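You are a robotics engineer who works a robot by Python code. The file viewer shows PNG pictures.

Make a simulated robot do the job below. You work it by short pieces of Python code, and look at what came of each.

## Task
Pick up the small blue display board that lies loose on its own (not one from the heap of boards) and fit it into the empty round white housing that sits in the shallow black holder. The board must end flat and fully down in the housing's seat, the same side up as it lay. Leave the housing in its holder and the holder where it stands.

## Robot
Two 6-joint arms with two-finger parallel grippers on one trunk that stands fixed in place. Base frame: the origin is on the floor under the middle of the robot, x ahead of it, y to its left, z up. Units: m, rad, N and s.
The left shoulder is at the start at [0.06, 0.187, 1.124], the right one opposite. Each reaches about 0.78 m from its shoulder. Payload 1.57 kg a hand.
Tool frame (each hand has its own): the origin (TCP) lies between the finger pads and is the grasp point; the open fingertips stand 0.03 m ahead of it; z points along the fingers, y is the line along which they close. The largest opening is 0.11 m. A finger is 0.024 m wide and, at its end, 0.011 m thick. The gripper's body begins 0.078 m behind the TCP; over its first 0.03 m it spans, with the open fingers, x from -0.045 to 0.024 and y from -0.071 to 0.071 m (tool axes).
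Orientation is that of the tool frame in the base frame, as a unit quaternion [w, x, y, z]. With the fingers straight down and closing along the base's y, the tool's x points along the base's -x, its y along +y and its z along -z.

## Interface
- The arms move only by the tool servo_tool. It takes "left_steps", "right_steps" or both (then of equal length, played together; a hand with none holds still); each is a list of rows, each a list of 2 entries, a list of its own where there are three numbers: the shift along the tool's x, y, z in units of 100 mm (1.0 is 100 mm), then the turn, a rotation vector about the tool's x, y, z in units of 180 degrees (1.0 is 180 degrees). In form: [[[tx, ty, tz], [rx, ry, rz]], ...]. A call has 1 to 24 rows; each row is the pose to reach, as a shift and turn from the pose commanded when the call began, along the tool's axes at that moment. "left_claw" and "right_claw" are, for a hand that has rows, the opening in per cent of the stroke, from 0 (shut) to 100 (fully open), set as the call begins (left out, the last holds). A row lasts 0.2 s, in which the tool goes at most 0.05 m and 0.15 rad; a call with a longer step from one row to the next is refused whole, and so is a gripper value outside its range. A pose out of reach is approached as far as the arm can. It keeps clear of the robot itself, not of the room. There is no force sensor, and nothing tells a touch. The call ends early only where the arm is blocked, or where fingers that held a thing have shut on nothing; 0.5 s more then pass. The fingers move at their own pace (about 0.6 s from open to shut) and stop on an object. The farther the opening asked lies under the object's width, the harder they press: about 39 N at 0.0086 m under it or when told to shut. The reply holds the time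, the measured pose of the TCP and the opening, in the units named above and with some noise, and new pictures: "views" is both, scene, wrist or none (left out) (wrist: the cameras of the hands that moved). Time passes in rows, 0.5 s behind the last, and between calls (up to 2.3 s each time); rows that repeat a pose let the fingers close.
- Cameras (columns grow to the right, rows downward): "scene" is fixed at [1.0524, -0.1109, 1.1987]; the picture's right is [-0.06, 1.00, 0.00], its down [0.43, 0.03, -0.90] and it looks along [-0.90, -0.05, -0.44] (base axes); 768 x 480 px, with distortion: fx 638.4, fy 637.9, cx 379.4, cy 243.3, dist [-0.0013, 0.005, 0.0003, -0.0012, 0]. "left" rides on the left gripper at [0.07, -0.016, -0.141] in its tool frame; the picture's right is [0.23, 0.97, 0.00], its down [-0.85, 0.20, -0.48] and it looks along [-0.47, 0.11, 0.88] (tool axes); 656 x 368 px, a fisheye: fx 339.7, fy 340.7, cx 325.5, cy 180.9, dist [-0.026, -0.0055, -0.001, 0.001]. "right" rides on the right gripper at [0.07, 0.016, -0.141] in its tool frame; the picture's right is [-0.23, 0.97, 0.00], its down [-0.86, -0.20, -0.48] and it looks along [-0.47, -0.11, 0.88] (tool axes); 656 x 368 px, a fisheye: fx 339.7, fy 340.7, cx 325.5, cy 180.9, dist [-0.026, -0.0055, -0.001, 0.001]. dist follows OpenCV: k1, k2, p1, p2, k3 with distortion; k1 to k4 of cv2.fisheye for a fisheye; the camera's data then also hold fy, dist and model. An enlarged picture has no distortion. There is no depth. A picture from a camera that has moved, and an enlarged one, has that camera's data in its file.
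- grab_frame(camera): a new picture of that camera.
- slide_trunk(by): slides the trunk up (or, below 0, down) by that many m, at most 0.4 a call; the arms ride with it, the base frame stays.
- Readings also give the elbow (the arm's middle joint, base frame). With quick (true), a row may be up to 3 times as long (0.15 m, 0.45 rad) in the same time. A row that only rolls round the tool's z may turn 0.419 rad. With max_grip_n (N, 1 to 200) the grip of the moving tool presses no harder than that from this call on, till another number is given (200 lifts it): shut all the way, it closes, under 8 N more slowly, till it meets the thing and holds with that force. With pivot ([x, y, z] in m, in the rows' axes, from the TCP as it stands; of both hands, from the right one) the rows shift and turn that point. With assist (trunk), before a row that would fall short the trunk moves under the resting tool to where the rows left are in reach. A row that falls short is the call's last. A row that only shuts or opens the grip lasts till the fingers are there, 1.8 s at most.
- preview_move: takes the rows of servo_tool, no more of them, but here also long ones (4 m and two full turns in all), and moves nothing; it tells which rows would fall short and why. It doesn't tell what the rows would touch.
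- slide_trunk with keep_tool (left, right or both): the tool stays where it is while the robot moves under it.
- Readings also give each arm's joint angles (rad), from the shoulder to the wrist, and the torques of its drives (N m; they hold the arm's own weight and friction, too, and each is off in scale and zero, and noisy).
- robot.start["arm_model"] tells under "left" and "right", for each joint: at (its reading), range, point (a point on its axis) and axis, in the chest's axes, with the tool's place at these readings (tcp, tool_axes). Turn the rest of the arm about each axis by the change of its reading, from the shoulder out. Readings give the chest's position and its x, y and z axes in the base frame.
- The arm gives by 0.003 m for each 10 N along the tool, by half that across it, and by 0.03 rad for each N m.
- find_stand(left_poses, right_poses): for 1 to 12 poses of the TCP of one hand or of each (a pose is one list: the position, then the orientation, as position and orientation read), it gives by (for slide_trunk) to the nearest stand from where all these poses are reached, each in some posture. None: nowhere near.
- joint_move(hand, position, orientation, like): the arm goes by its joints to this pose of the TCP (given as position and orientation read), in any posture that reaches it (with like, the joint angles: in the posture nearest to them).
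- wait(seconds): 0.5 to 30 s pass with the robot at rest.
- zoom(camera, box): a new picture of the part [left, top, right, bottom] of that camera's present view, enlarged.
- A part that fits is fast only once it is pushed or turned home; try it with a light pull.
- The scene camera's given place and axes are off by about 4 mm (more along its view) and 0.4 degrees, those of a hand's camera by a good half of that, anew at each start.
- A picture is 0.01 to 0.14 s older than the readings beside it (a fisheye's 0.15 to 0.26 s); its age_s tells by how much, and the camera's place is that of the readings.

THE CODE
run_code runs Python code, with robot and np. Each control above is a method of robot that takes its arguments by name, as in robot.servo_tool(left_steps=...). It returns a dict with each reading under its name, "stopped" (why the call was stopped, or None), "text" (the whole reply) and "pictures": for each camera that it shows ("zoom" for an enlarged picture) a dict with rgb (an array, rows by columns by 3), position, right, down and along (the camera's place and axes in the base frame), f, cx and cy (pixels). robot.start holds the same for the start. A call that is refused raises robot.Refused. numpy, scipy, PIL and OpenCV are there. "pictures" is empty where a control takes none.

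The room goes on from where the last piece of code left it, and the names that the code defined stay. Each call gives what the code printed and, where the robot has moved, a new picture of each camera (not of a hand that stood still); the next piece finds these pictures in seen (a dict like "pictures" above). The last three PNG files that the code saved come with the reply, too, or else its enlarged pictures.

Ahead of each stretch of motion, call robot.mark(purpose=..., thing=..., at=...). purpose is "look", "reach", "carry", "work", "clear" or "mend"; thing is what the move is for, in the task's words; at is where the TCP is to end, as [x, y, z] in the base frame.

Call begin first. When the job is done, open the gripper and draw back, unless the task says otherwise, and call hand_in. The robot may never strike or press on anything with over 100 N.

Request:
begin()

```text
The code runs in /workdir/runs/start0.
time: 0.0
left_position: [0.4069, 0.0101, 0.9961]
left_orientation: [-0.001, 0.001, 1.0, 0.0]
left_opening: 0.1099
left_joint angles: [-0.471, 0.494, 0.0, 1.7, 0.002, 0.948, 0.469]
left_joint torques: [-0.18, -10.6, -0.06, -3.79, 0.02, 0.0, -0.01]
left_elbow: [0.2065, 0.1094, 1.3554]
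right_position: [0.3106, -0.3334, 1.0462]
right_orientation: [0.0, 0.0, 1.0, 0.001]
right_opening: 0.1099
right_joint angles: [0.529, 0.101, 0.0, 2.07, 0.003, 0.97, -0.531]
right_joint torques: [-0.02, -6.37, -0.16, -4.26, 0.0, 0.07, 0.04]
right_elbow: [0.1138, -0.2205, 1.4036]
trunk travel left (down, up): [-0.652, 0.338]
chest position: [0.0007, -0.0003, 1.1235]
chest axes: [[1.0, -0.0002, -0.0008], [0.0002, 1.0, 0.0009], [0.0008, -0.0009, 1.0]]
at 0 s; pictures: scene, right, left
```

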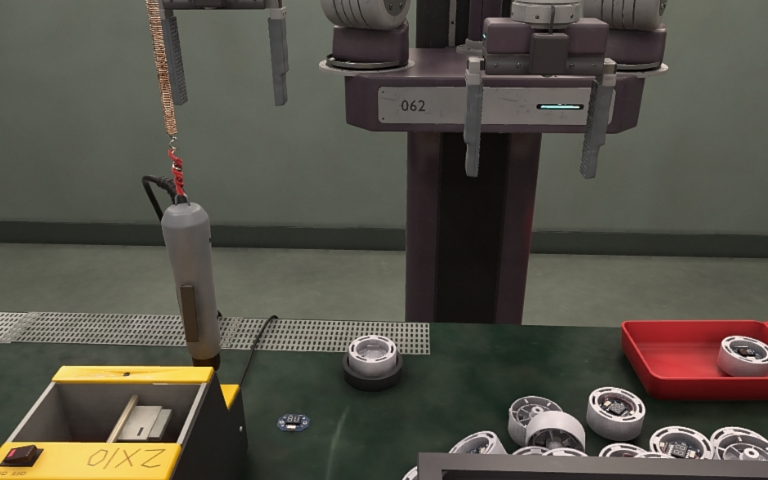

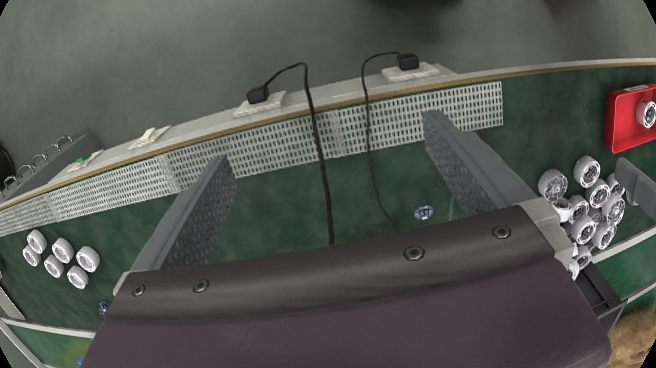

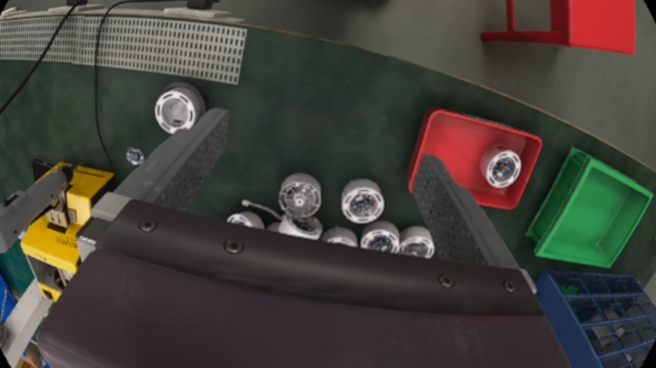

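```python
import os
from PIL import Image
print(robot.start.keys())
print(robot.start['arm_model'])
for k,p in robot.start['pictures'].items():
    print(k,{a:b for a,b in p.items() if a!='rgb'})
z1=robot.zoom(camera='scene',box=[310,320,438,400])
z2=robot.zoom(camera='scene',box=[240,385,352,455])
print(z1['text'])
print({a:b for a,b in z1['pictures']['zoom'].items() if a!='rgb'}, z1['pictures']['zoom']['rgb'].shape)
```

```text
dict_keys(['stopped', 'text', 'time', 'left_position', 'left_orientation', 'left_opening', 'left_joint angles', 'left_joint torques', 'left_elbow', 'right_position', 'right_orientation', 'right_opening', 'right_joint angles', 'right_joint torques', 'right_elbow', 'trunk travel left (down, up)', 'chest position', 'chest axes', 'pictures', 'arm_model'])
{'left': {'at': [-0.47194, 0.49375, 0.0, 1.69978, 0.00157, 0.94789, 0.47019], 'range': [[-2.25147, 2.25147], [-0.31416, 2.70526], [0.0, 0.0], [0.03491, 2.56563], [-2.86234, 2.86234], [-0.95993, 2.00713], [-3.00197, 3.00197]], 'point': [[0.0591, 0.1882, -0.0998], [0.0591, 0.1883, 0.0002], [0.0952, 0.1699, 0.0757], [0.2056, 0.1136, 0.2362], [0.2812, 0.075, 0.2165], [0.4049, 0.0118, 0.117], [0.405, 0.0117, 0.047]], 'axis': [[-0.0008, 0.0009, 1.0], [0.4546, 0.8907, -0.0004], [0.0, 0.0, 0.0], [0.4546, 0.8907, -0.0004], [-0.7241, 0.3698, 0.5822], [0.4538, 0.8911, -0.0017], [-0.0005, 0.0022, 1.0]], 'slides': [False, False, False, False, False, False, False], 'tcp': [0.405, 0.0113, -0.126], 'tool_axes': [[-1.0, 0.0007, -0.0005], [0.0007, 1.0, -0.0022], [0.0005, -0.0022, -1.0]]}, 'right': {'at': [0.52796, 0.10123, 0.0, 2.07014, 0.00384, 0.9697, -0.53023], 'range': [[-2.25147, 2.25147], [-0.31416, 2.70526], [0.0, 0.0], [0.03491, 2.56563], [-2.86234, 2.86234], [-0.95993, 2.00713], [-3.00197, 3.00197]], 'point':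 [[0.0591, -0.1865, -0.0995], [0.0591, -0.1864, 0.0005], [0.0665, -0.1907, 0.0858], [0.1125, -0.2175, 0.2815], [0.1861, -0.2604, 0.2637], [0.308, -0.3315, 0.1673], [0.3082, -0.3314, 0.0973]], 'axis': [[0.0008, -0.0009, -1.0], [0.5038, 0.8638, -0.0003], [0.0, 0.0, 0.0], [0.5038, 0.8638, -0.0003], [0.7131, -0.4162, -0.5642], [0.5057, 0.8627, 0.0028], [0.0029, 0.0016, -1.0]], 'slides': [False, False, False, False, False, False, False], 'tcp': [0.3087, -0.3311, -0.0757], 'tool_axes': [[-1.0, -0.0001, -0.0029], [-0.0001, 1.0, 0.0016], [0.0029, 0.0016, -1.0]]}}
scene {'position': array([ 1.0524, -0.1109,  1.1987]), 'right': array([-0.0588,  0.9983,  0.    ]), 'down': array([ 0.4347,  0.0256, -0.9002]), 'along': array([-0.8986, -0.0529, -0.4355]), 'f': 638.4, 'cx': 379.4, 'cy': 243.3, 'fy': 637.9, 'dist': array([-0.0013,  0.005 ,  0.0003, -0.0012,  0.    ]), 'model': 'radial', 'age_s': 0.041}
right {'position': array([ 0.2392, -0.3173,  1.1871]), 'right': array([0.2284, 0.9736, 0.0024]), 'down': array([ 0.8545, -0.2017,  0.4786]), 'along': array([ 0.4664, -0.1073, -0.878 ]), 'f': 339.7, 'cx': 325.5, 'cy': 180.9, 'fy': 340.7, 'dist': array([-0.026 , -0.0055, -0.001 ,  0.001 ]), 'model': 'fisheye', 'age_s': 0.23}
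left {'position': array([ 0.336 , -0.0064,  1.1382]), 'right': array([-2.260e-01,  9.742e-01, -4.000e-04]), 'down': array([0.8551, 0.1985, 0.4791]), 'along': array([ 0.4668,  0.108 , -0.8778]), 'f': 339.7, 'cx': 325.5, 'cy': 180.9, 'fy': 340.7, 'dist': array([-0.026 , -0.0055, -0.001 ,  0.001 ]), 'model': 'fisheye', 'age_s': 0.25}
5.99 times; it has an f, cx and cy of its own
{'position': array([ 1.0524, -0.1109,  1.1987]), 'right': array([-0.0588,  0.9983,  0.    ]), 'down': array([ 0.4347,  0.0256, -0.9002]), 'along': array([-0.8986, -0.0529, -0.4355]), 'f': 3825.7, 'cx': 416.0, 'cy': -460.0, 'age_s': 0.041} (480, 768, 3)
at 0 s; pictures: 002_zoom.png, 003_zoom.png
```

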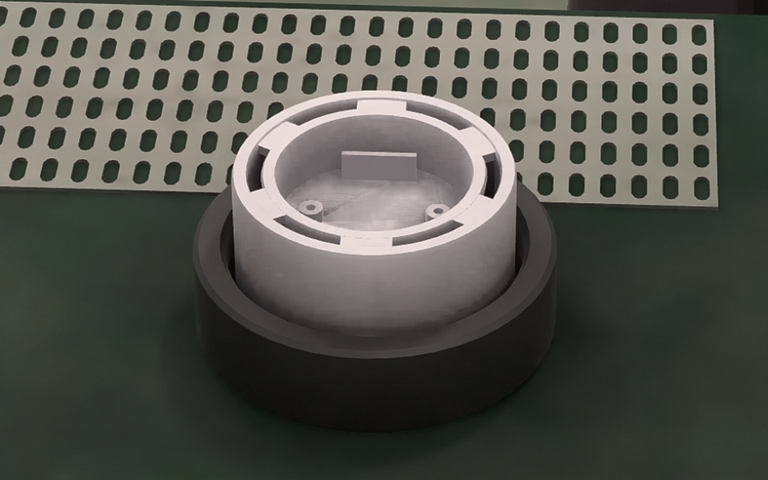

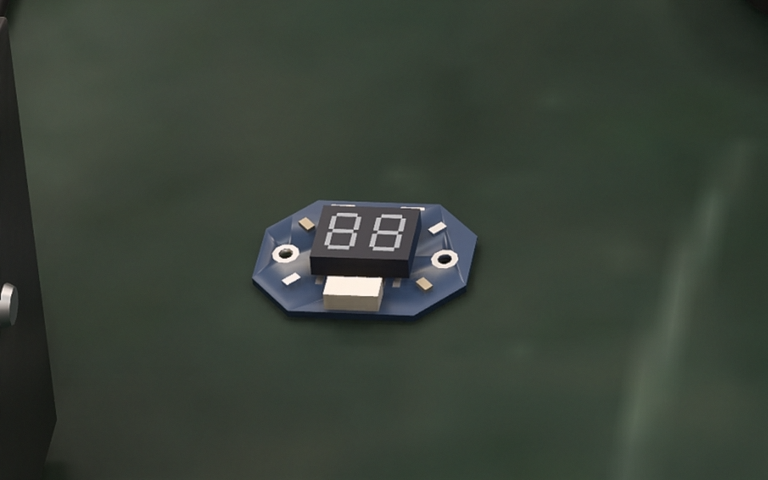

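```python
z3=robot.zoom(camera='left',box=[125,75,235,141])
z4=robot.zoom(camera='left',box=[80,125,190,187])
z5=robot.zoom(camera='right',box=[370,182,480,244])
for z in (z3,z4,z5): print({a:b for a,b in z['pictures']['zoom'].items() if a!='rgb'}, z['pictures']['zoom']['rgb'].shape)
```

```text
{'position': array([ 0.336 , -0.0064,  1.1382]), 'right': array([-2.260e-01,  9.742e-01, -4.000e-04]), 'down': array([0.8551, 0.1985, 0.4791]), 'along': array([ 0.4668,  0.108 , -0.8778]), 'f': 1509.1, 'cx': 1070.5, 'cy': 700.7, 'age_s': 0.25} (656, 656, 3)
{'position': array([ 0.336 , -0.0064,  1.1382]), 'right': array([-2.260e-01,  9.742e-01, -4.000e-04]), 'down': array([0.8551, 0.1985, 0.4791]), 'along': array([ 0.4668,  0.108 , -0.8778]), 'f': 1334.8, 'cx': 1221.2, 'cy': 451.6, 'age_s': 0.25} (656, 656, 3)
{'position': array([ 0.2392, -0.3173,  1.1871]), 'right': array([0.2284, 0.9736, 0.0024]), 'down': array([ 0.8545, -0.2017,  0.4786]), 'along': array([ 0.4664, -0.1073, -0.878 ]), 'f': 1786.2, 'cx': -235.6, 'cy': 143.5, 'age_s': 0.23} (656, 656, 3)
at 0 s; pictures: 004_zoom.png, 005_zoom.png, 006_zoom.png
```

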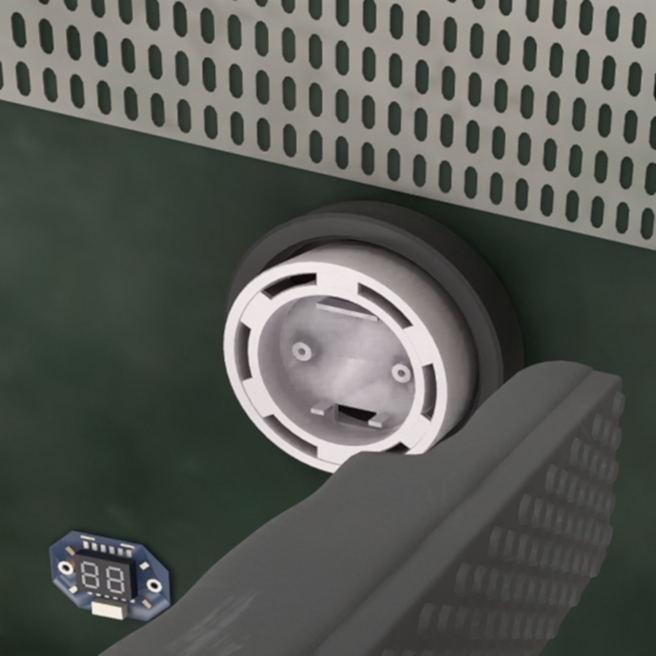

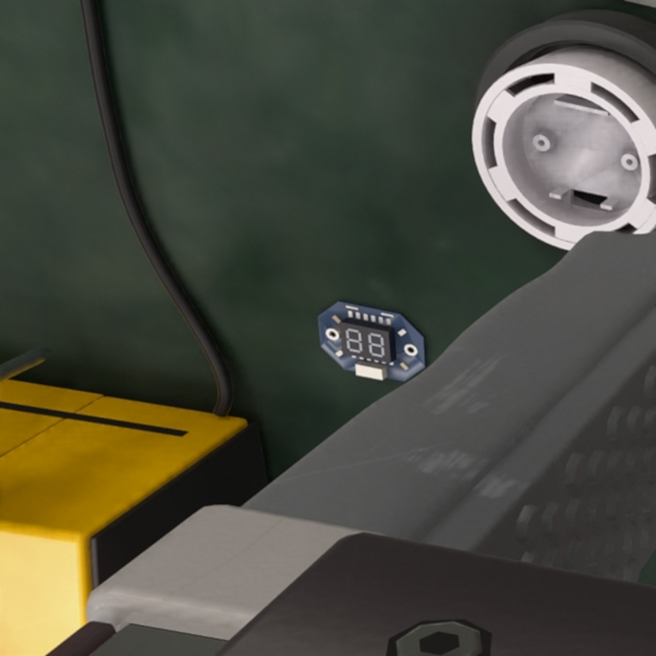

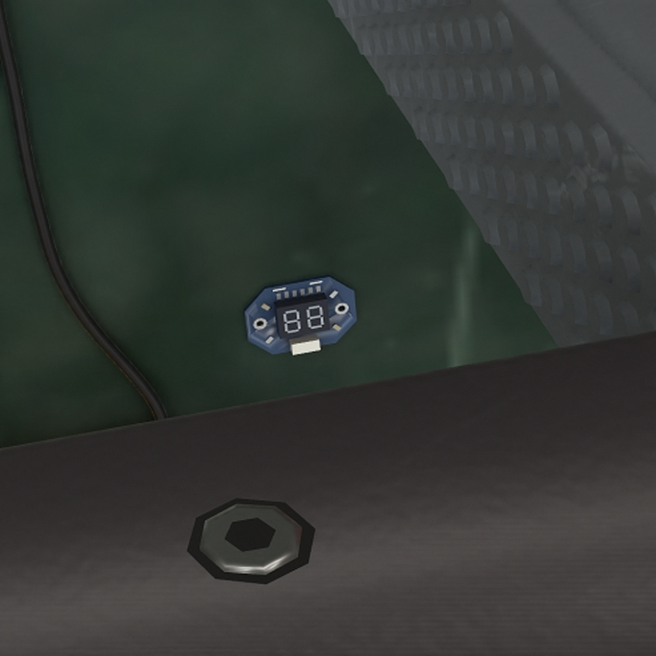

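```python
z6=robot.zoom(camera='left',box=[308,170,418,232])
z7=robot.zoom(camera='scene',box=[555,375,683,455])
z8=robot.zoom(camera='left',box=[448,137,558,199])
```

```text
at 0 s; pictures: 007_zoom.png, 008_zoom.png, 009_zoom.png
```

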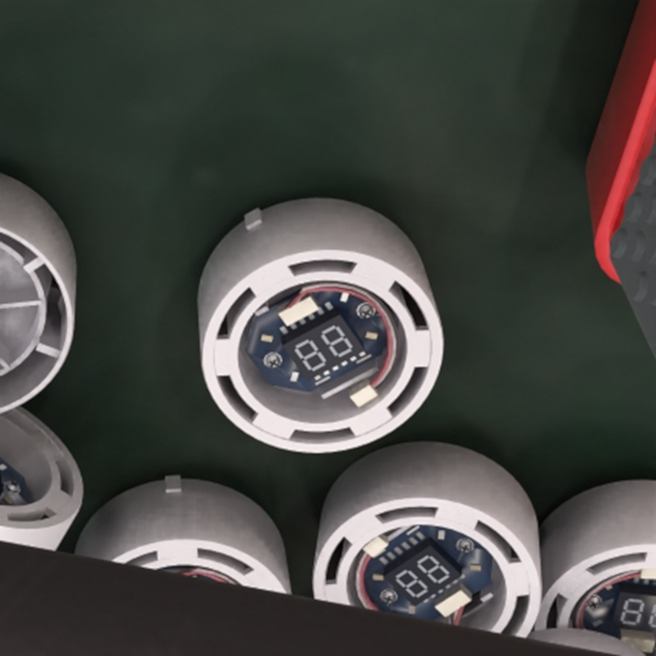

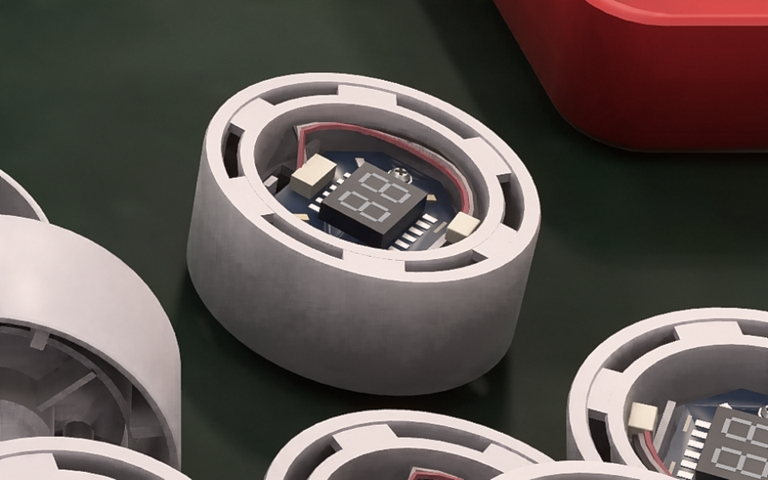

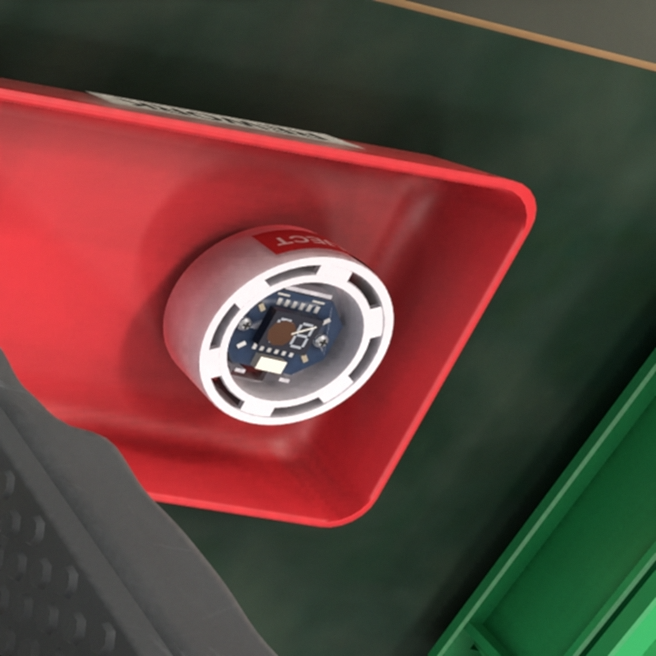

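```python
import cv2
from scipy.spatial.transform import Rotation as Rot
from scipy.optimize import least_squares
def P(z): return z['pictures']['zoom']
def ray(p,uv):
    d=p['along']+p['right']*(uv[0]-p['cx'])/p['f']+p['down']*(uv[1]-p['cy'])/p['f']
    return np.array(p['position']),d/np.linalg.norm(d)
def proj(p,X):
    X=np.atleast_2d(X)-p['position']
    c=np.stack([X@p['right'],X@p['down'],X@p['along']],1)
    if p.get('model')=='fisheye':
        r=np.hypot(c[:,0],c[:,1]); th=np.arctan2(r,c[:,2]); k=p['dist']
        td=th*(1+k[0]*th**2+k[1]*th**4+k[2]*th**6+k[3]*th**8)
        return np.stack([p['cx']+p['f']*td*c[:,0]/r,p['cy']+p['fy']*td*c[:,1]/r],1)
    return np.stack([p['cx']+p['f']*c[:,0]/c[:,2],p['cy']+p.get('fy',p['f'])*c[:,1]/c[:,2]],1)
def tri(obs):
    A=np.zeros((3,3));b=np.zeros(3);R=[]
    for p,uv in obs:
        o,d=ray(p,uv);M=np.eye(3)-np.outer(d,d);A+=M;b+=M@o;R.append((o,M))
    X=np.linalg.solve(A,b)
    return X,[round(float(np.linalg.norm(M@(X-o)))*1000,2) for o,M in R]
def onz(p,uv,z):
    o,d=ray(p,uv);return o+d*(z-o[2])/d[2]
np.set_printoptions(precision=4,suppress=True)
print('holeA',tri([(P(z2),(286,254)),(P(z4),(332,334)),(P(z5),(260,324))]))
print('holeB',tri([(P(z2),(444.5,259)),(P(z4),(411,350.5)),(P(z5),(341,309))]))
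print('holeA LR',tri([(P(z4),(332,334)),(P(z5),(260,324))]))
print('holeB LR',tri([(P(z4),(411,350.5)),(P(z5),(341,309))]))
print('postA',tri([(P(z1),(310.5,207)),(P(z3),(301.5,351))]))
print('postB',tri([(P(z1),(438,211)),(P(z3),(401.5,372.5))]))
za=robot.zoom(camera='left',box=[148,78,208,138])
zb=robot.zoom(camera='left',box=[115,136,155,176])
zc=robot.zoom(camera='right',box=[404,193,444,233])
for z in (za,zb,zc): print(z['text'],{a:b for a,b in P(z).items() if a in('f','cx','cy')})
```

```text
holeA (array([ 0.5601, -0.24  ,  0.7561]), [2.16, 1.9, 3.18])
holeB (array([ 0.5602, -0.2164,  0.7562]), [2.22, 2.08, 3.36])
holeA LR (array([ 0.5646, -0.2422,  0.7497]), [0.28, 0.28])
holeB LR (array([ 0.5651, -0.2183,  0.7493]), [0.31, 0.31])
postA (array([ 0.4745, -0.1638,  0.7815]), [0.61, 0.61])
postB (array([ 0.4744, -0.1403,  0.7816]), [0.58, 0.58])
7.20 times; it has an f, cx and cy of its own {'f': 2447.2, 'cx': 1513.0, 'cy': 917.7}
7.20 times; it has an f, cx and cy of its own {'f': 2447.2, 'cx': 1897.9, 'cy': 536.7}
7.20 times; it has an f, cx and cy of its own {'f': 2447.2, 'cx': -411.3, 'cy': 86.2}
at 0 s; pictures: 010_zoom.png, 011_zoom.png, 012_zoom.png
```

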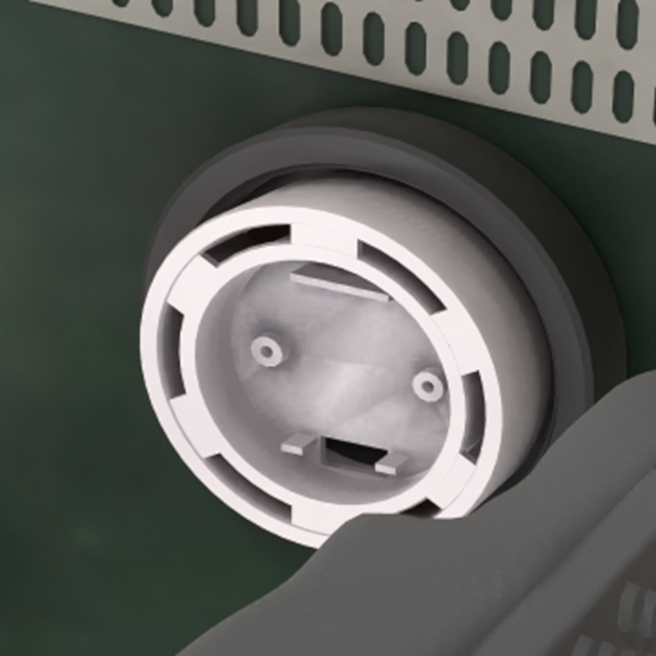

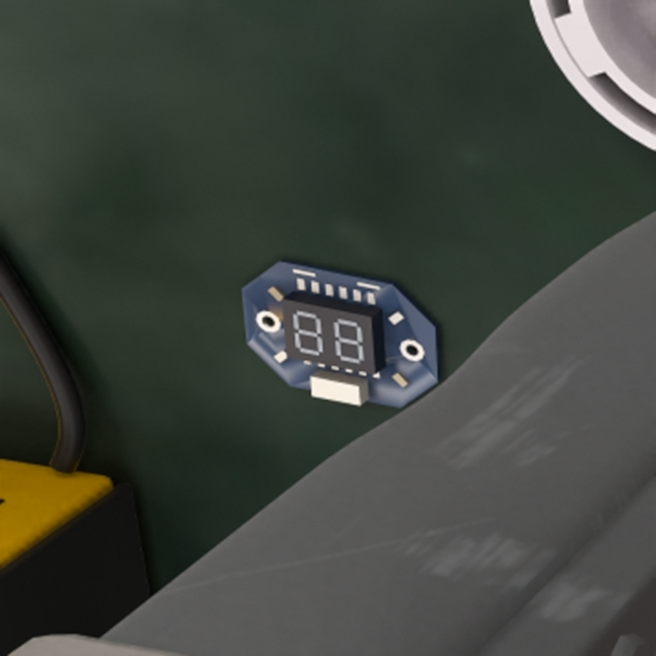

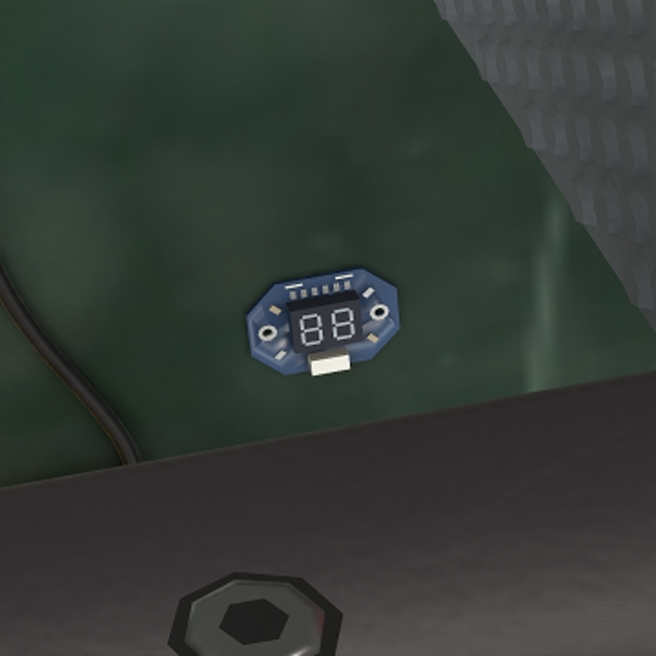

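```python
zf1=robot.zoom(camera='scene',box=[440,90,632,210])
zf2=robot.zoom(camera='scene',box=[140,10,332,130])
zf3=robot.zoom(camera='left',box=[0,120,180,300])
```

```text
at 0 s; pictures: 013_zoom.png, 014_zoom.png, 015_zoom.png
```

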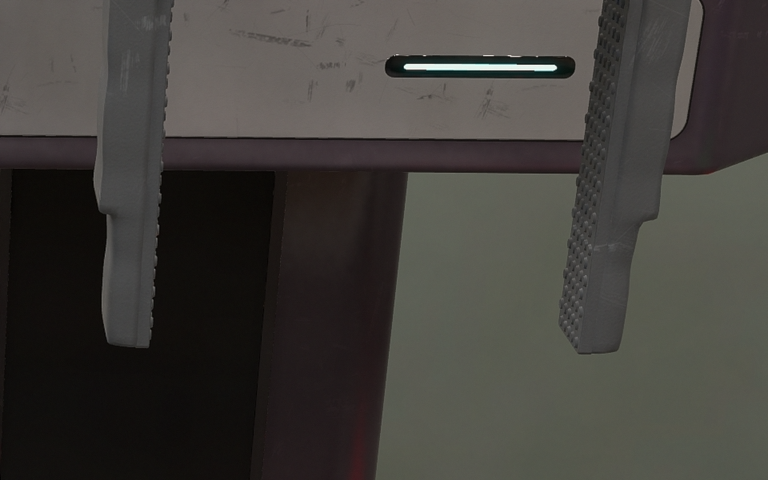

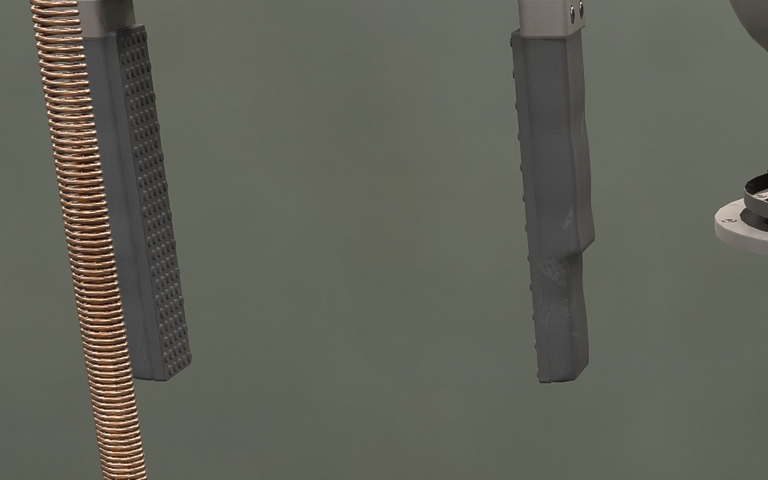

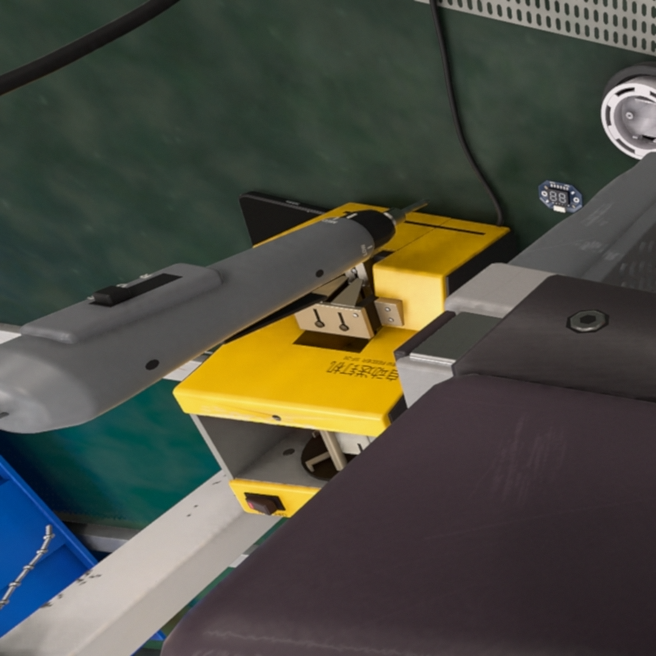

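```python
S=robot.start['pictures']['scene']
print('feeder low corner',tri([(S,(240,385)),(P(zf3),(509,229))]))
print('feeder top corner',tri([(S,(214,368)),(P(zf3),(440,330))]))
print('feeder top corner2',tri([(S,(208,381)),(P(zf3),(388,423))]))
print('feeder top corner3',tri([(S,(53,380)),(P(zf3),(174,390))]))
print('driver nose',tri([(S,(206,360)),(P(zf3),(365,230))]))
print('driver top',tri([(S,(184,210)),(P(zf3),(10,385))]))
# circles on the housing
def fitcirc(obs,x0):
    def f(x):
        r=[]
        for p,pts in obs:
            for uv in pts:
                X=onz(p,uv,x[2]); r.append(np.hypot(X[0]-x[0],X[1]-x[1])-x[3])
        return np.array(r)*1000
    s=least_squares(f,x0); return s.x,s.fun.round(2)
inner1=[(274,171),(473,174),(374,114),(374,231),(300,134),(447,212)]
innerA=[(195,345),(451,412),(300,257),(345,504),(240,460),(400,311)]
outer1=[(232,170),(516,174),(374,90),(374,255)]
outerA=[(140,335),(502,425),(290,205),(250,522)]
print(fitcirc([(P(z1),inner1),(P(za),innerA)],[.4745,-.152,.79,.018]))
print(fitcirc([(P(z1),outer1),(P(za),outerA)],[.4745,-.152,.79,.026]))
print('postA',tri([(P(z1),(310.5,207)),(P(za),(266,351))]))
print('postB',tri([(P(z1),(438,211)),(P(za),(428,386))]))
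print('ribA',tri([(P(z1),(342,152)),(P(za),(291,277))]))
print('ribB',tri([(P(z1),(417,154)),(P(za),(388,298))]))
# board
for n,a,b,c in [('holeA',(286,254),(268,321),(267.5,333)),('holeB',(444.5,259),(412.5,350),(379.5,312.5)),
   ('d1',(324,205),(283,299),(288,307)),('d2',(420,209),(374,317),(359,296)),('d3',(409,260),(375,373),(365,342)),('d4',(310,257),(286,355),(294,354)),
   ('c3',(378,296),(360,405),(350,371)),('c4',(322,294),(311,395),(312,376))]:
    print(n,tri([(P(z2),a),(P(zb),b),(P(zc),c)]))
for uv in [(319,200),(441,204),(478,235),(467,286),(414,316),(287,311),(252,277),(267,228)]: print(onz(P(z2),uv,0.7561)-onz(P(z2),(365,256.5),0.7561))
```

```text
feeder low corner (array([ 0.5721, -0.258 ,  0.8016]), [17.53, 17.53])
feeder top corner (array([ 0.6211, -0.2664,  0.8594]), [13.37, 13.37])
feeder top corner2 (array([ 0.668 , -0.2648,  0.8921]), [0.31, 0.31])
feeder top corner3 (array([ 0.6696, -0.387 ,  0.8897]), [1.34, 1.34])
driver nose (array([ 0.5665, -0.3035,  0.8351]), [0.86, 0.86])
driver top (array([ 0.5569, -0.3074,  0.984 ]), [1.78, 1.78])
(array([ 0.4744, -0.1522,  0.7902,  0.0182]), array([ 0.58, -0.52,  0.12,  0.16,  0.36, -0.2 , -0.98,  0.81,  0.12,
        0.02, -0.06, -0.41]))
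(array([ 0.4744, -0.152 ,  0.7904,  0.0257]), array([ 0.87, -0.42,  0.23, -0.06, -0.86,  0.42, -0.18, -0.01]))
postA (array([ 0.4745, -0.1638,  0.7815]), [0.61, 0.61])
postB (array([ 0.4744, -0.1403,  0.7816]), [0.58, 0.58])
ribA (array([ 0.4614, -0.1589,  0.7847]), [0.71, 0.71])
ribB (array([ 0.4613, -0.145 ,  0.7848]), [0.56, 0.56])
holeA (array([ 0.5601, -0.24  ,  0.756 ]), [2.16, 1.94, 3.2])
holeB (array([ 0.5601, -0.2164,  0.7562]), [2.13, 1.97, 3.22])
d1 (array([ 0.5529, -0.2355,  0.759 ]), [2.24, 2.43, 3.45])
d2 (array([ 0.5531, -0.2209,  0.7591]), [2.1, 2.3, 3.28])
d3 (array([ 0.5642, -0.2208,  0.7596]), [2.12, 1.72, 3.11])
d4 (array([ 0.5641, -0.2355,  0.7593]), [2.24, 1.84, 3.27])
c3 (array([ 0.5714, -0.2242,  0.759 ]), [2.23, 1.86, 3.32])
c4 (array([ 0.5712, -0.2323,  0.7588]), [2.13, 1.93, 3.21])
[-0.0118 -0.0091  0.    ]
[-0.012   0.0093  0.    ]
[-0.0056  0.0159  0.    ]
[0.0053 0.016  0.    ]
[0.012  0.0093 0.    ]
[ 0.012  -0.0092  0.    ]
[ 0.0053 -0.0157  0.    ]
[-0.0052 -0.0156  0.    ]
at 0 s; pictures: none, as the robot has not moved
```

```python
zg1=robot.zoom(camera='scene',box=[100,330,340,480])
zg2=robot.zoom(camera='scene',box=[20,140,372,360])
zg3=robot.zoom(camera='left',box=[0,0,200,200])
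```

```text
at 0 s; pictures: 016_zoom.png, 017_zoom.png, 018_zoom.png
```

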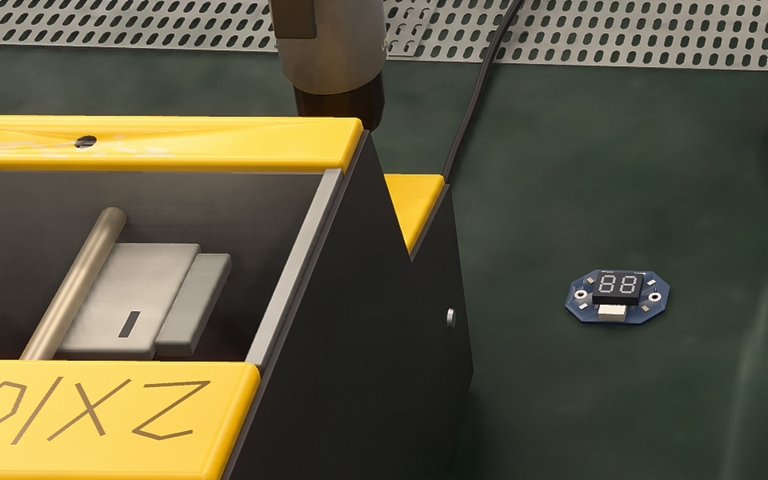

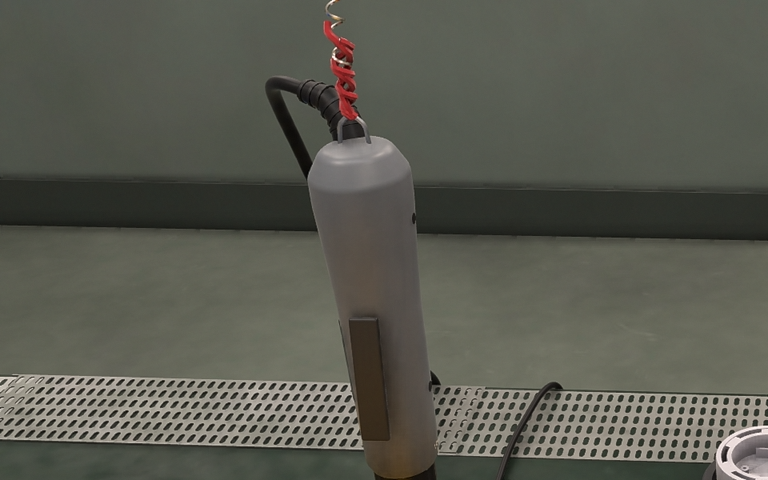

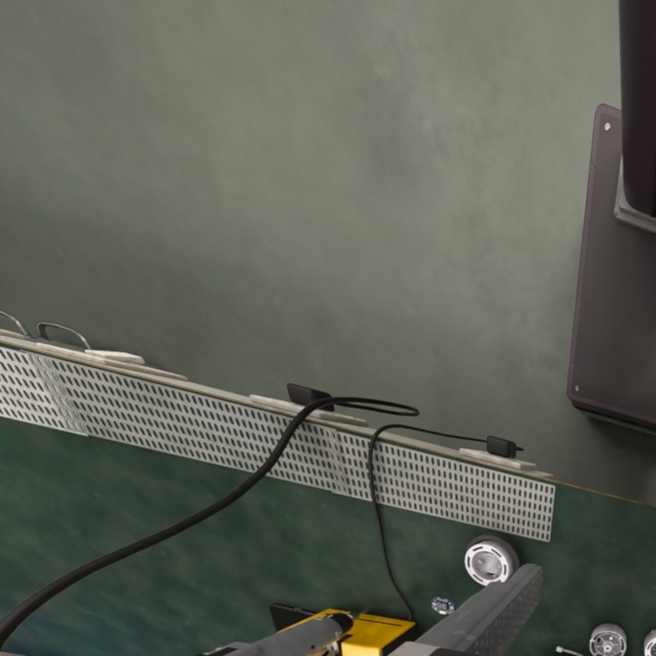

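```python
print('feeder low corner',tri([(P(zg1),(443,176)),(P(zf3),(509,229))]))
print('feeder mid corner',tri([(P(zg1),(443,176)),(P(zf3),(444,274))]))
print('feeder mid corner',tri([(P(zg1),(411,257)),(P(zf3),(444,274))]))
print('feeder top front',tri([(P(zg1),(361,120)),(P(zf3),(388,410))]))
print('feeder top back',tri([(P(zg1),(345,168)),(P(zf3),(380,435))]))
for uv in [(443,176),(411,257),(361,120),(345,168),(258,370),(473,373)]:
    o,d=ray(P(zg1),uv); print(uv,[o+d*(y-o[1])/d[1] for y in (-0.265,-0.27)])
print(onz(P(zg1),(473,373),0.754))
# cable: plane from right camera
R0=robot.start['pictures']['right']
def fray(p,uv):
    K=np.array([[p['f'],0,p['cx']],[0,p['fy'],p['cy']],[0,0,1]])
    n=cv2.fisheye.undistortPoints(np.array([[uv]],float),K,np.array(p['dist']))[0,0]
    d=p['along']+p['right']*n[0]+p['down']*n[1]
    return np.array(p['position']),d/np.linalg.norm(d)
o,d1=fray(R0,(315,130));_,d2=fray(R0,(331,240));n=np.cross(d1,d2)
for uv in [(300,420),(260,475),(200,517),(100,562),(30,607),(0,638)]:
    o2,d=ray(P(zg3),uv);t=((o-o2)@n)/(d@n);print('cable',o2+t*d)
for uv in [(413,190),(309,180),(437,440),(358,100)]:
    o,d=ray(P(zg2),uv); print('driver',uv,o+d*(0.56-o[0])/d[0])
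def q2R(q): return Rot.from_quat([q[1],q[2],q[3],q[0]])
def R2q(R):
    q=R.as_quat(); return [q[3],q[0],q[1],q[2]]
Rg=Rot.from_matrix(np.array([[0,1,0],[1,0,0],[0,0,-1]],float).T)
cmd_p=np.array(robot.start['right_position']);cmd_R=q2R(robot.start['right_orientation'])
def rows(poses,p0=None,R0_=None):
    p0=cmd_p if p0 is None else p0; R0_=cmd_R if R0_ is None else R0_
    return [[(R0_.inv().apply(np.array(p)-p0)*10).tolist(),((R0_.inv()*R).as_rotvec()/np.pi).tolist()] for p,R in poses]
r=robot.preview_move(right_steps=rows([([0.45,-0.22,0.95],Rg),([0.56,-0.228,0.83],Rg),([0.56,-0.228,0.783],Rg),([0.56,-0.228,0.84],Rg),([0.4745,-0.152,0.84],Rg),([0.4745,-0.152,0.81],Rg)]))
print(r['text'])
```

```text
feeder low corner (array([ 0.5724, -0.2587,  0.8014]), [18.03, 18.03])
feeder mid corner (array([ 0.5946, -0.2652,  0.8296]), [0.87, 0.87])
feeder mid corner (array([ 0.6076, -0.2751,  0.813 ]), [2.17, 2.17])
feeder top front (array([ 0.6549, -0.2631,  0.8937]), [1.43, 1.43])
feeder top back (array([ 0.6731, -0.2644,  0.8965]), [2.49, 2.49])
(443, 176) [array([ 0.5972, -0.265 ,  0.8322]), array([ 0.5824, -0.27  ,  0.8203])]
(411, 257) [array([ 0.6308, -0.265 ,  0.8317]), array([ 0.6171, -0.27  ,  0.8198])]
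(361, 120) [array([ 0.6527, -0.265 ,  0.8931]), array([ 0.6398, -0.27  ,  0.8832])]
(345, 168) [array([ 0.6671, -0.265 ,  0.8898]), array([ 0.6546, -0.27  ,  0.8798])]
(258, 370) [array([ 0.7303, -0.265 ,  0.8859]), array([ 0.7198, -0.27  ,  0.8758])]
(473, 373) [array([ 0.5913, -0.265 ,  0.7535]), array([ 0.5763, -0.27  ,  0.739 ])]
[ 0.5918 -0.2648  0.754 ]
cable [ 0.3709 -0.3644  0.751 ]
cable [ 0.4245 -0.366   0.806 ]
cable [ 0.4568 -0.365   0.8651]
cable [ 0.4783 -0.3624  0.9308]
cable [ 0.4976 -0.3618  0.9669]
cable [ 0.5117 -0.3621  0.9827]
driver (413, 190) [ 0.56   -0.2865  0.9714]
driver (309, 180) [ 0.56   -0.328   0.9747]
driver (437, 440) [ 0.56   -0.29    0.8525]
driver (358, 100) [ 0.56   -0.3036  1.0089]
every row is in reach
at 0 s; pictures: scene
```

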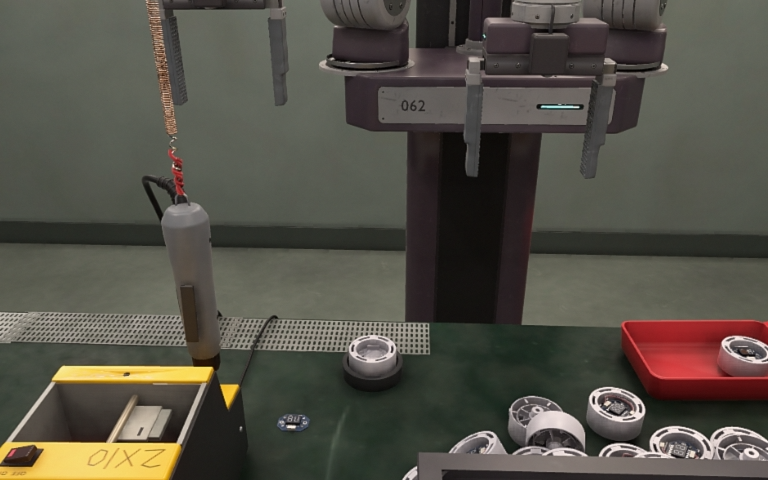

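```python
zh1=robot.zoom(camera='scene',box=[450,0,642,120])
zh2=robot.zoom(camera='right',box=[560,110,656,270])
zh3=robot.zoom(camera='right',box=[130,130,270,270])
```

```text
at 0 s; pictures: 021_zoom.png, 022_zoom.png, 023_zoom.png
```

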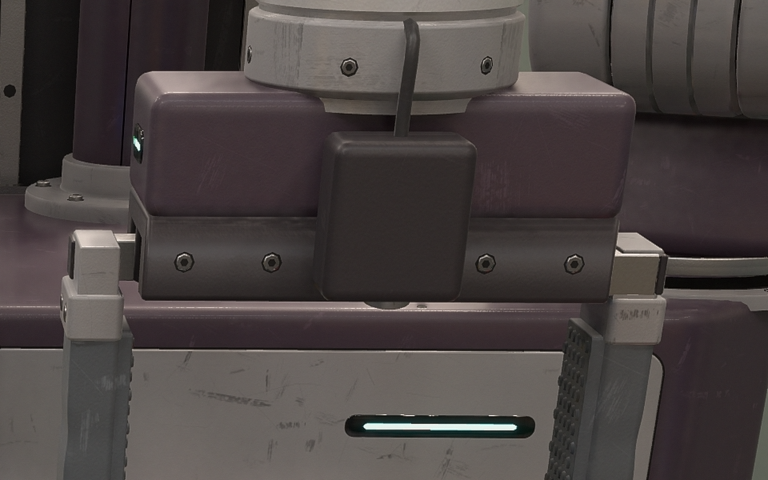

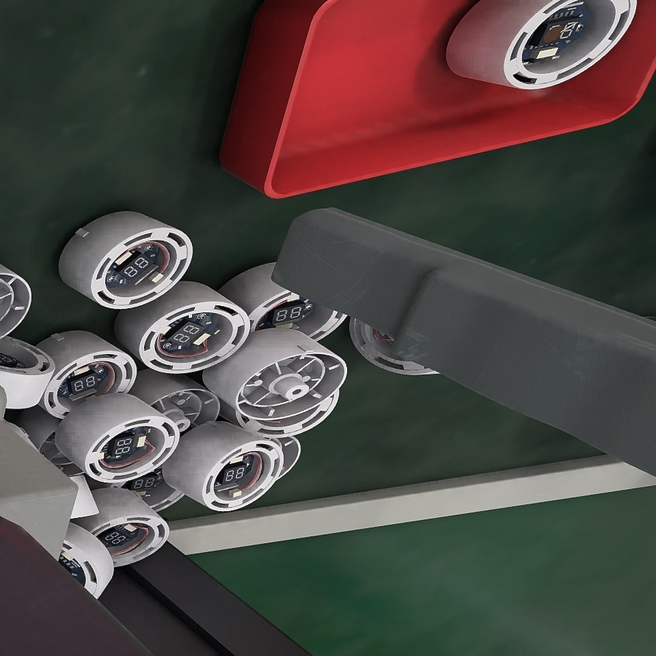

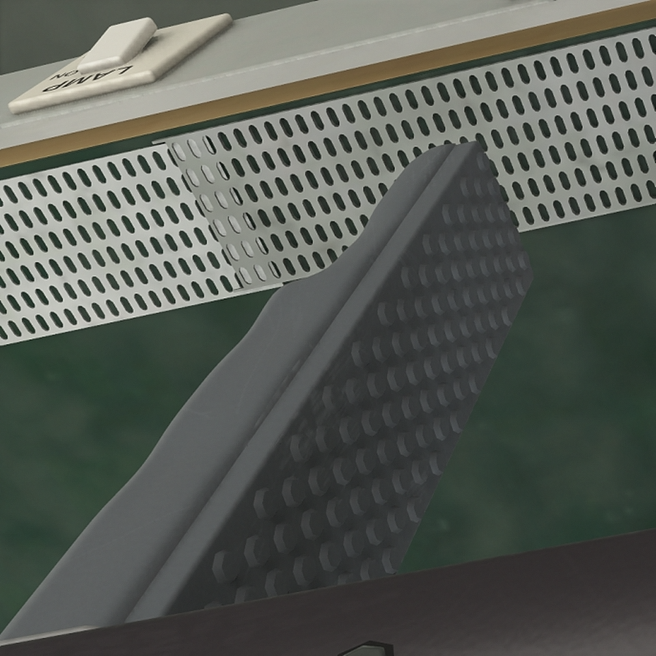

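```python
from scipy.spatial.transform import Slerp
log=[]
def go(poses,claw=None,**kw):
    global cmd_p,cmd_R
    a=dict(right_steps=rows(poses))
    if claw is not None: a['right_claw']=claw
    r=robot.servo_tool(**a,**kw)
    cmd_p=np.array(poses[-1][0],float);cmd_R=poses[-1][1]
    log.append(r)
    print('stopped',r['stopped'],'t',r['time'],'cmd',cmd_p,'meas',r['right_position'],'rot err',(q2R(r['right_orientation'])*Rg.inv()).as_rotvec(),'open',r['right_opening'])
    print(' q',r['right_joint angles'],'tau',r['right_joint torques'],'chest',r['chest position'])
    return r
def ease(n): 
    t=np.arange(1,n+1)/n; return 0.5*t+0.5*(3*t**2-2*t**3)
def bez(pts,s):
    pts=[np.array(p,float) for p in pts]
    while len(pts)>1: pts=[a*(1-s)+b*s for a,b in zip(pts[:-1],pts[1:])]
    return pts[0]
def path(ctrl,n,R1=None):
    R1=cmd_R if R1 is None else R1
    sl=Slerp([0,1],Rot.concatenate([cmd_R,R1]))
    return [(bez([cmd_p]+list(ctrl),s),sl(min(s,1))) for s in ease(n)]
robot.mark(purpose='reach',thing='small blue display board',at=[0.561,-0.228,0.784])
r=go(path([[0.39,-0.215,0.99],[0.50,-0.208,0.885]],14,Rg),claw=40)
```

```text
stopped None t 3.8 cmd [ 0.5   -0.208  0.885] meas [0.5002, -0.2073, 0.8837] rot err [ 0.     -0.0057 -0.0028] open 0.0438
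 q [0.044, 0.857, 0.0, 1.511, 0.0, 0.77, 1.529] tau [0.0, -12.87, -0.1, -3.47, -0.01, -0.04, 0.11] chest [0.0021, -0.0007, 1.1236]
at 4 s; pictures: scene, right
```

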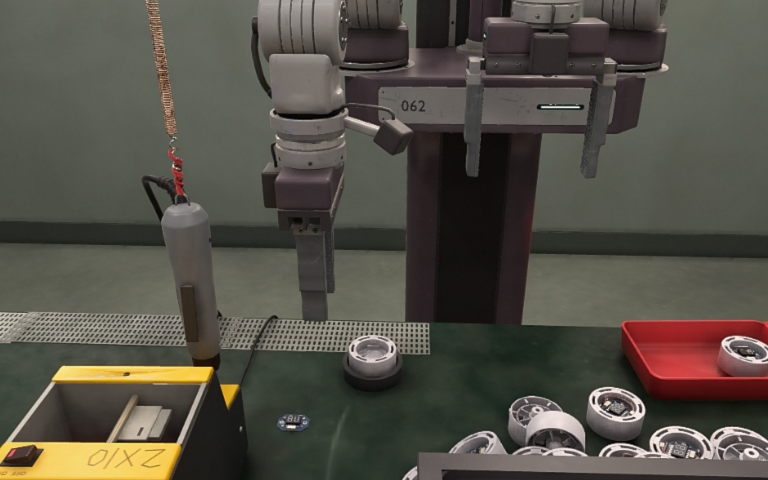

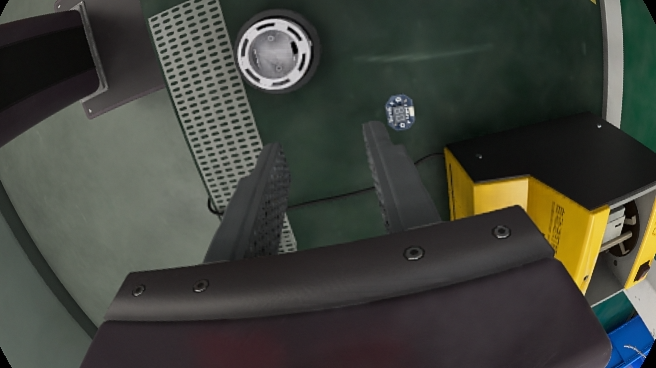

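```python
h1=robot.zoom(camera='right',box=[232,12,316,96])
b1=robot.zoom(camera='right',box=[372,85,428,141])
s1=robot.zoom(camera='scene',box=[260,260,388,340])
print(h1.keys())
for z in (h1,b1): print(z['text'],{a:b for a,b in P(z).items() if a!='rgb'})
g=robot.grab_frame(camera='right');print(g.keys(),g['text'])
```

```text
dict_keys(['stopped', 'text', '6.27 times; it has an f, cx and cy of its own', 'pictures'])
6.27 times; it has an f, cx and cy of its own {'position': array([ 0.5154, -0.1371,  1.026 ]), 'right': array([ 0.9731, -0.2302,  0.0039]), 'down': array([-0.2041, -0.8547,  0.4773]), 'along': array([-0.1065, -0.4653, -0.8787]), 'f': 2131.0, 'cx': 691.5, 'cy': 1199.5, 'age_s': 0.233}
7.20 times; it has an f, cx and cy of its own {'position': array([ 0.5154, -0.1371,  1.026 ]), 'right': array([ 0.9731, -0.2302,  0.0039]), 'down': array([-0.2041, -0.8547,  0.4773]), 'along': array([-0.1065, -0.4653, -0.8787]), 'f': 2447.2, 'cx': -235.2, 'cy': 840.1, 'age_s': 0.233}
dict_keys(['stopped', 'text', 'taken', 'pictures']) taken
at 4 s; pictures: 026_zoom.png, 027_zoom.png, 028_zoom.png
```

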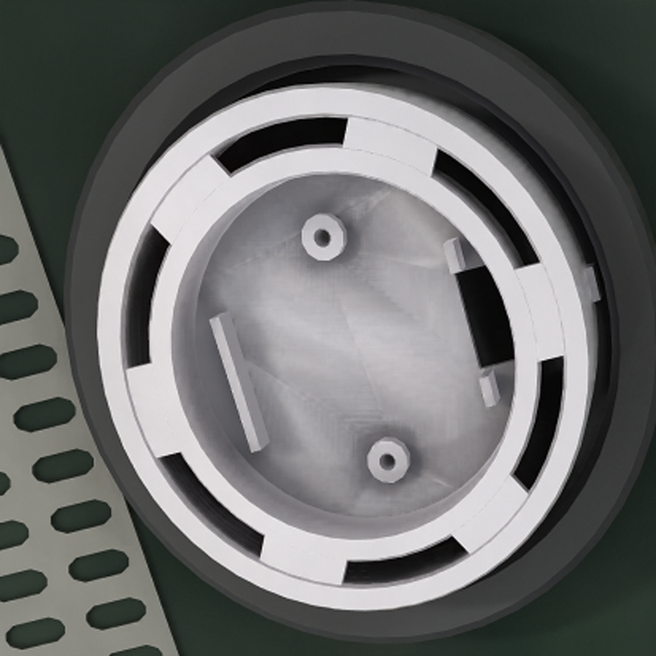

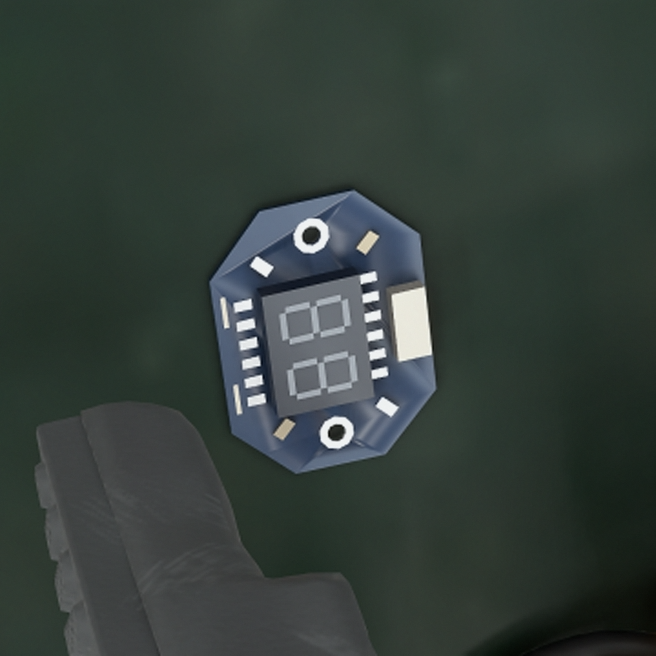

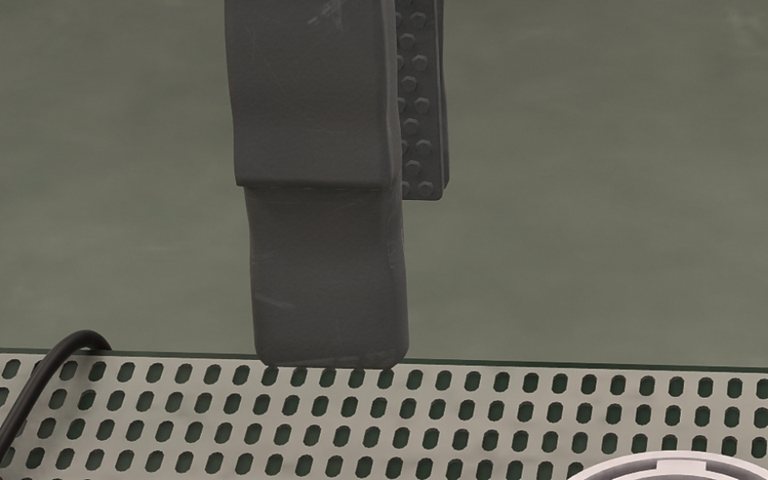

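```python
views={}  # name -> (pic, camera, stop id)
stops={'R0':robot.start,'L0':robot.start,'R1':log[-1]}
obs=[]
def add(p,cam,stop,**pts):
    for k,uv in pts.items(): obs.append((p,cam,stop,k,np.array(uv,float)))
add(P(z1),'scene',None,postA=(310.5,207),postB=(438,211),ribA=(342,152),ribB=(417,154))
add(P(za),'left','L0',postA=(266,351),postB=(428,386),ribA=(291,277),ribB=(388,298),srA=(291,449),srB=(385.5,469))
add(P(h1),'right','R1',postA=(387,461),postB=(322.5,237.5),ribA=(258,450),ribB=(214,318),srA=(488,390),srB=(452.5,258))
add(P(z2),'scene',None,holeA=(286,254),holeB=(444.5,259),d1=(324,205),d2=(420,209),d3=(409,260),d4=(310,257))
add(P(zb),'left','L0',holeA=(268,321),holeB=(412.5,350),d1=(283,299),d2=(374,317),d3=(375,373),d4=(286,355))
add(P(zc),'right','R0',holeA=(267.5,333),holeB=(379.5,312.5),d1=(288,307),d2=(359,296),d3=(365,342),d4=(294,354))
add(P(b1),'right','R1',holeA=(336.5,432.5),holeB=(311,235.5),d1=(279,418),d2=(261,296),d3=(359,275),d4=(373,400))
toolobs=[] # (pic,cam,stop of camera,hand,stop of hand,point in tool frame,uv)
def tpose(stop):
    s=stops[stop];h='right' if stop[0]=='R' else 'left'
    return np.array(s[h+'_position']),q2R(s[h+'_orientation'])
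# fingertip corners (pad side)
toolobs+= [(P(s1),'scene',None,'R1',(0.012,-0.0219-0.001,0.03),(443,200)),
           (P(s1),'scene',None,'R1',(0.0,0.0219+0.0095,0.03),(332,368)),
           (P(b1),'right','R1','R1',(0.012,0.0219+0.001,0.03),(37,421)),
           (P(zh3),'right','R0','R0',(0.012,-0.055-0.001,0.03),(478,139)),
           (P(zf1),'scene',None,'L0',(-0.012,-0.056,0.03),(150,349)),
           (P(zf1),'scene',None,'L0',(-0.012,0.056,0.03),(577,354)),
           (P(zf2),'scene',None,'R0',(-0.012,-0.056,0.03),(168,381)),
           (P(zf2),'scene',None,'R0',(-0.012,0.056,0.03),(539,383))]
def BA(verbose=True):
    names=sorted({o[3] for o in obs}); st=sorted(stops); cams=['scene','left','right']
    X0=[tri([(o[0],o[4]) for o in obs if o[3]==n])[0] for n in names]
    def unpack(x):
        return ({c:x[6*i:6*i+6] for i,c in enumerate(cams)},{s:x[18+6*i:24+6*i] for i,s in enumerate(st)},{n:x[18+6*len(st)+3*i:21+6*len(st)+3*i] for i,n in enumerate(names)})
    def f(x):
        C,D,X=unpack(x);r=[]
        for p,cam,stop,k,uv in obs: r+=list((proj(corr(p,cam,stop,C,D),X[k])[0]-uv)/1.0)
        for p,cam,stop,hs,pt,uv in toolobs:
            tp,tR=tpose(hs);W=tp+D[hs][:3]+(Rot.from_rotvec(D[hs][3:])*tR).apply(pt)
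            r+=list((proj(corr(p,cam,stop,C,D),W)[0]-uv)/(0.0006*p['f']/np.linalg.norm(W-p['position'])))
        for c in cams:
            s=1 if c=='scene' else .55
            r+=list(C[c][:3]/(0.003*s))+list(C[c][3:]/(0.005*s))
        for s in st: r+=list(D[s][:3]/0.0003)+list(D[s][3:]/0.0015)
        return np.array(r)
    s=least_squares(f,np.concatenate([np.zeros(18+6*len(st))]+X0),x_scale=1e-3,loss='soft_l1',f_scale=2)
    C,D,X=unpack(s.x)
    if verbose:
        print('rms',np.sqrt(np.mean(s.fun[:2*len(obs)]**2)),'tool',s.fun[2*len(obs):2*len(obs)+2*len(toolobs)].round(1))
        for d in (C,D,X):
            for k,v in d.items(): print(k,v)
    return C,D,X
def corr(p,cam,stop,C,D):
    q=dict(p)
    if cam=='scene':
        dR=Rot.from_rotvec(C[cam][3:]);q['position']=p['position']+C[cam][:3]
    else:
        tp,tR=tpose(stop);d=D.get(stop,np.zeros(6));E=Rot.from_rotvec(d[3:])
        dR=E*Rot.from_rotvec(tR.apply(C[cam][3:]))
        q['position']=tp+d[:3]+E.apply(p['position']+tR.apply(C[cam][:3])-tp)
    M=dR.as_matrix()
    for k in ('right','down','along'): q[k]=M@p[k]
    return q
C,D,X=BA()
```

```text
rms 0.7663390929437724 tool [ 0.3  0.9 -0.2 -0.1  1.  -1.5 -0.4  1.2 -0.6 -0.3  0.6  0.3 -0.7 -0.3
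  0.5  0.1]
scene [ 0.0079 -0.001   0.0012 -0.0054 -0.0044 -0.0022]
left [ 0.0026 -0.0003  0.0002  0.0006  0.0028  0.0013]
right [ 0.0022  0.001   0.0003  0.0024  0.0023 -0.0004]
L0 [-0.0001 -0.     -0.     -0.      0.0005 -0.0003]
R0 [ 0.     -0.     -0.     -0.0006 -0.0002 -0.0008]
R1 [-0.      0.0001  0.      0.0007  0.0001  0.0007]
d1 [ 0.5535 -0.2381  0.7527]
d2 [ 0.5535 -0.2234  0.7526]
d3 [ 0.5646 -0.2234  0.7529]
d4 [ 0.5645 -0.2383  0.7527]
holeA [ 0.5604 -0.2427  0.7494]
holeB [ 0.5604 -0.2188  0.7495]
postA [ 0.4735 -0.1672  0.7732]
postB [ 0.4735 -0.1434  0.7731]
ribA [ 0.4602 -0.1623  0.7762]
ribB [ 0.4601 -0.1482  0.7764]
srA [ 0.487  -0.1622  0.7764]
srB [ 0.487  -0.1484  0.7762]
at 4 s; pictures: none, as the robot has not moved
```

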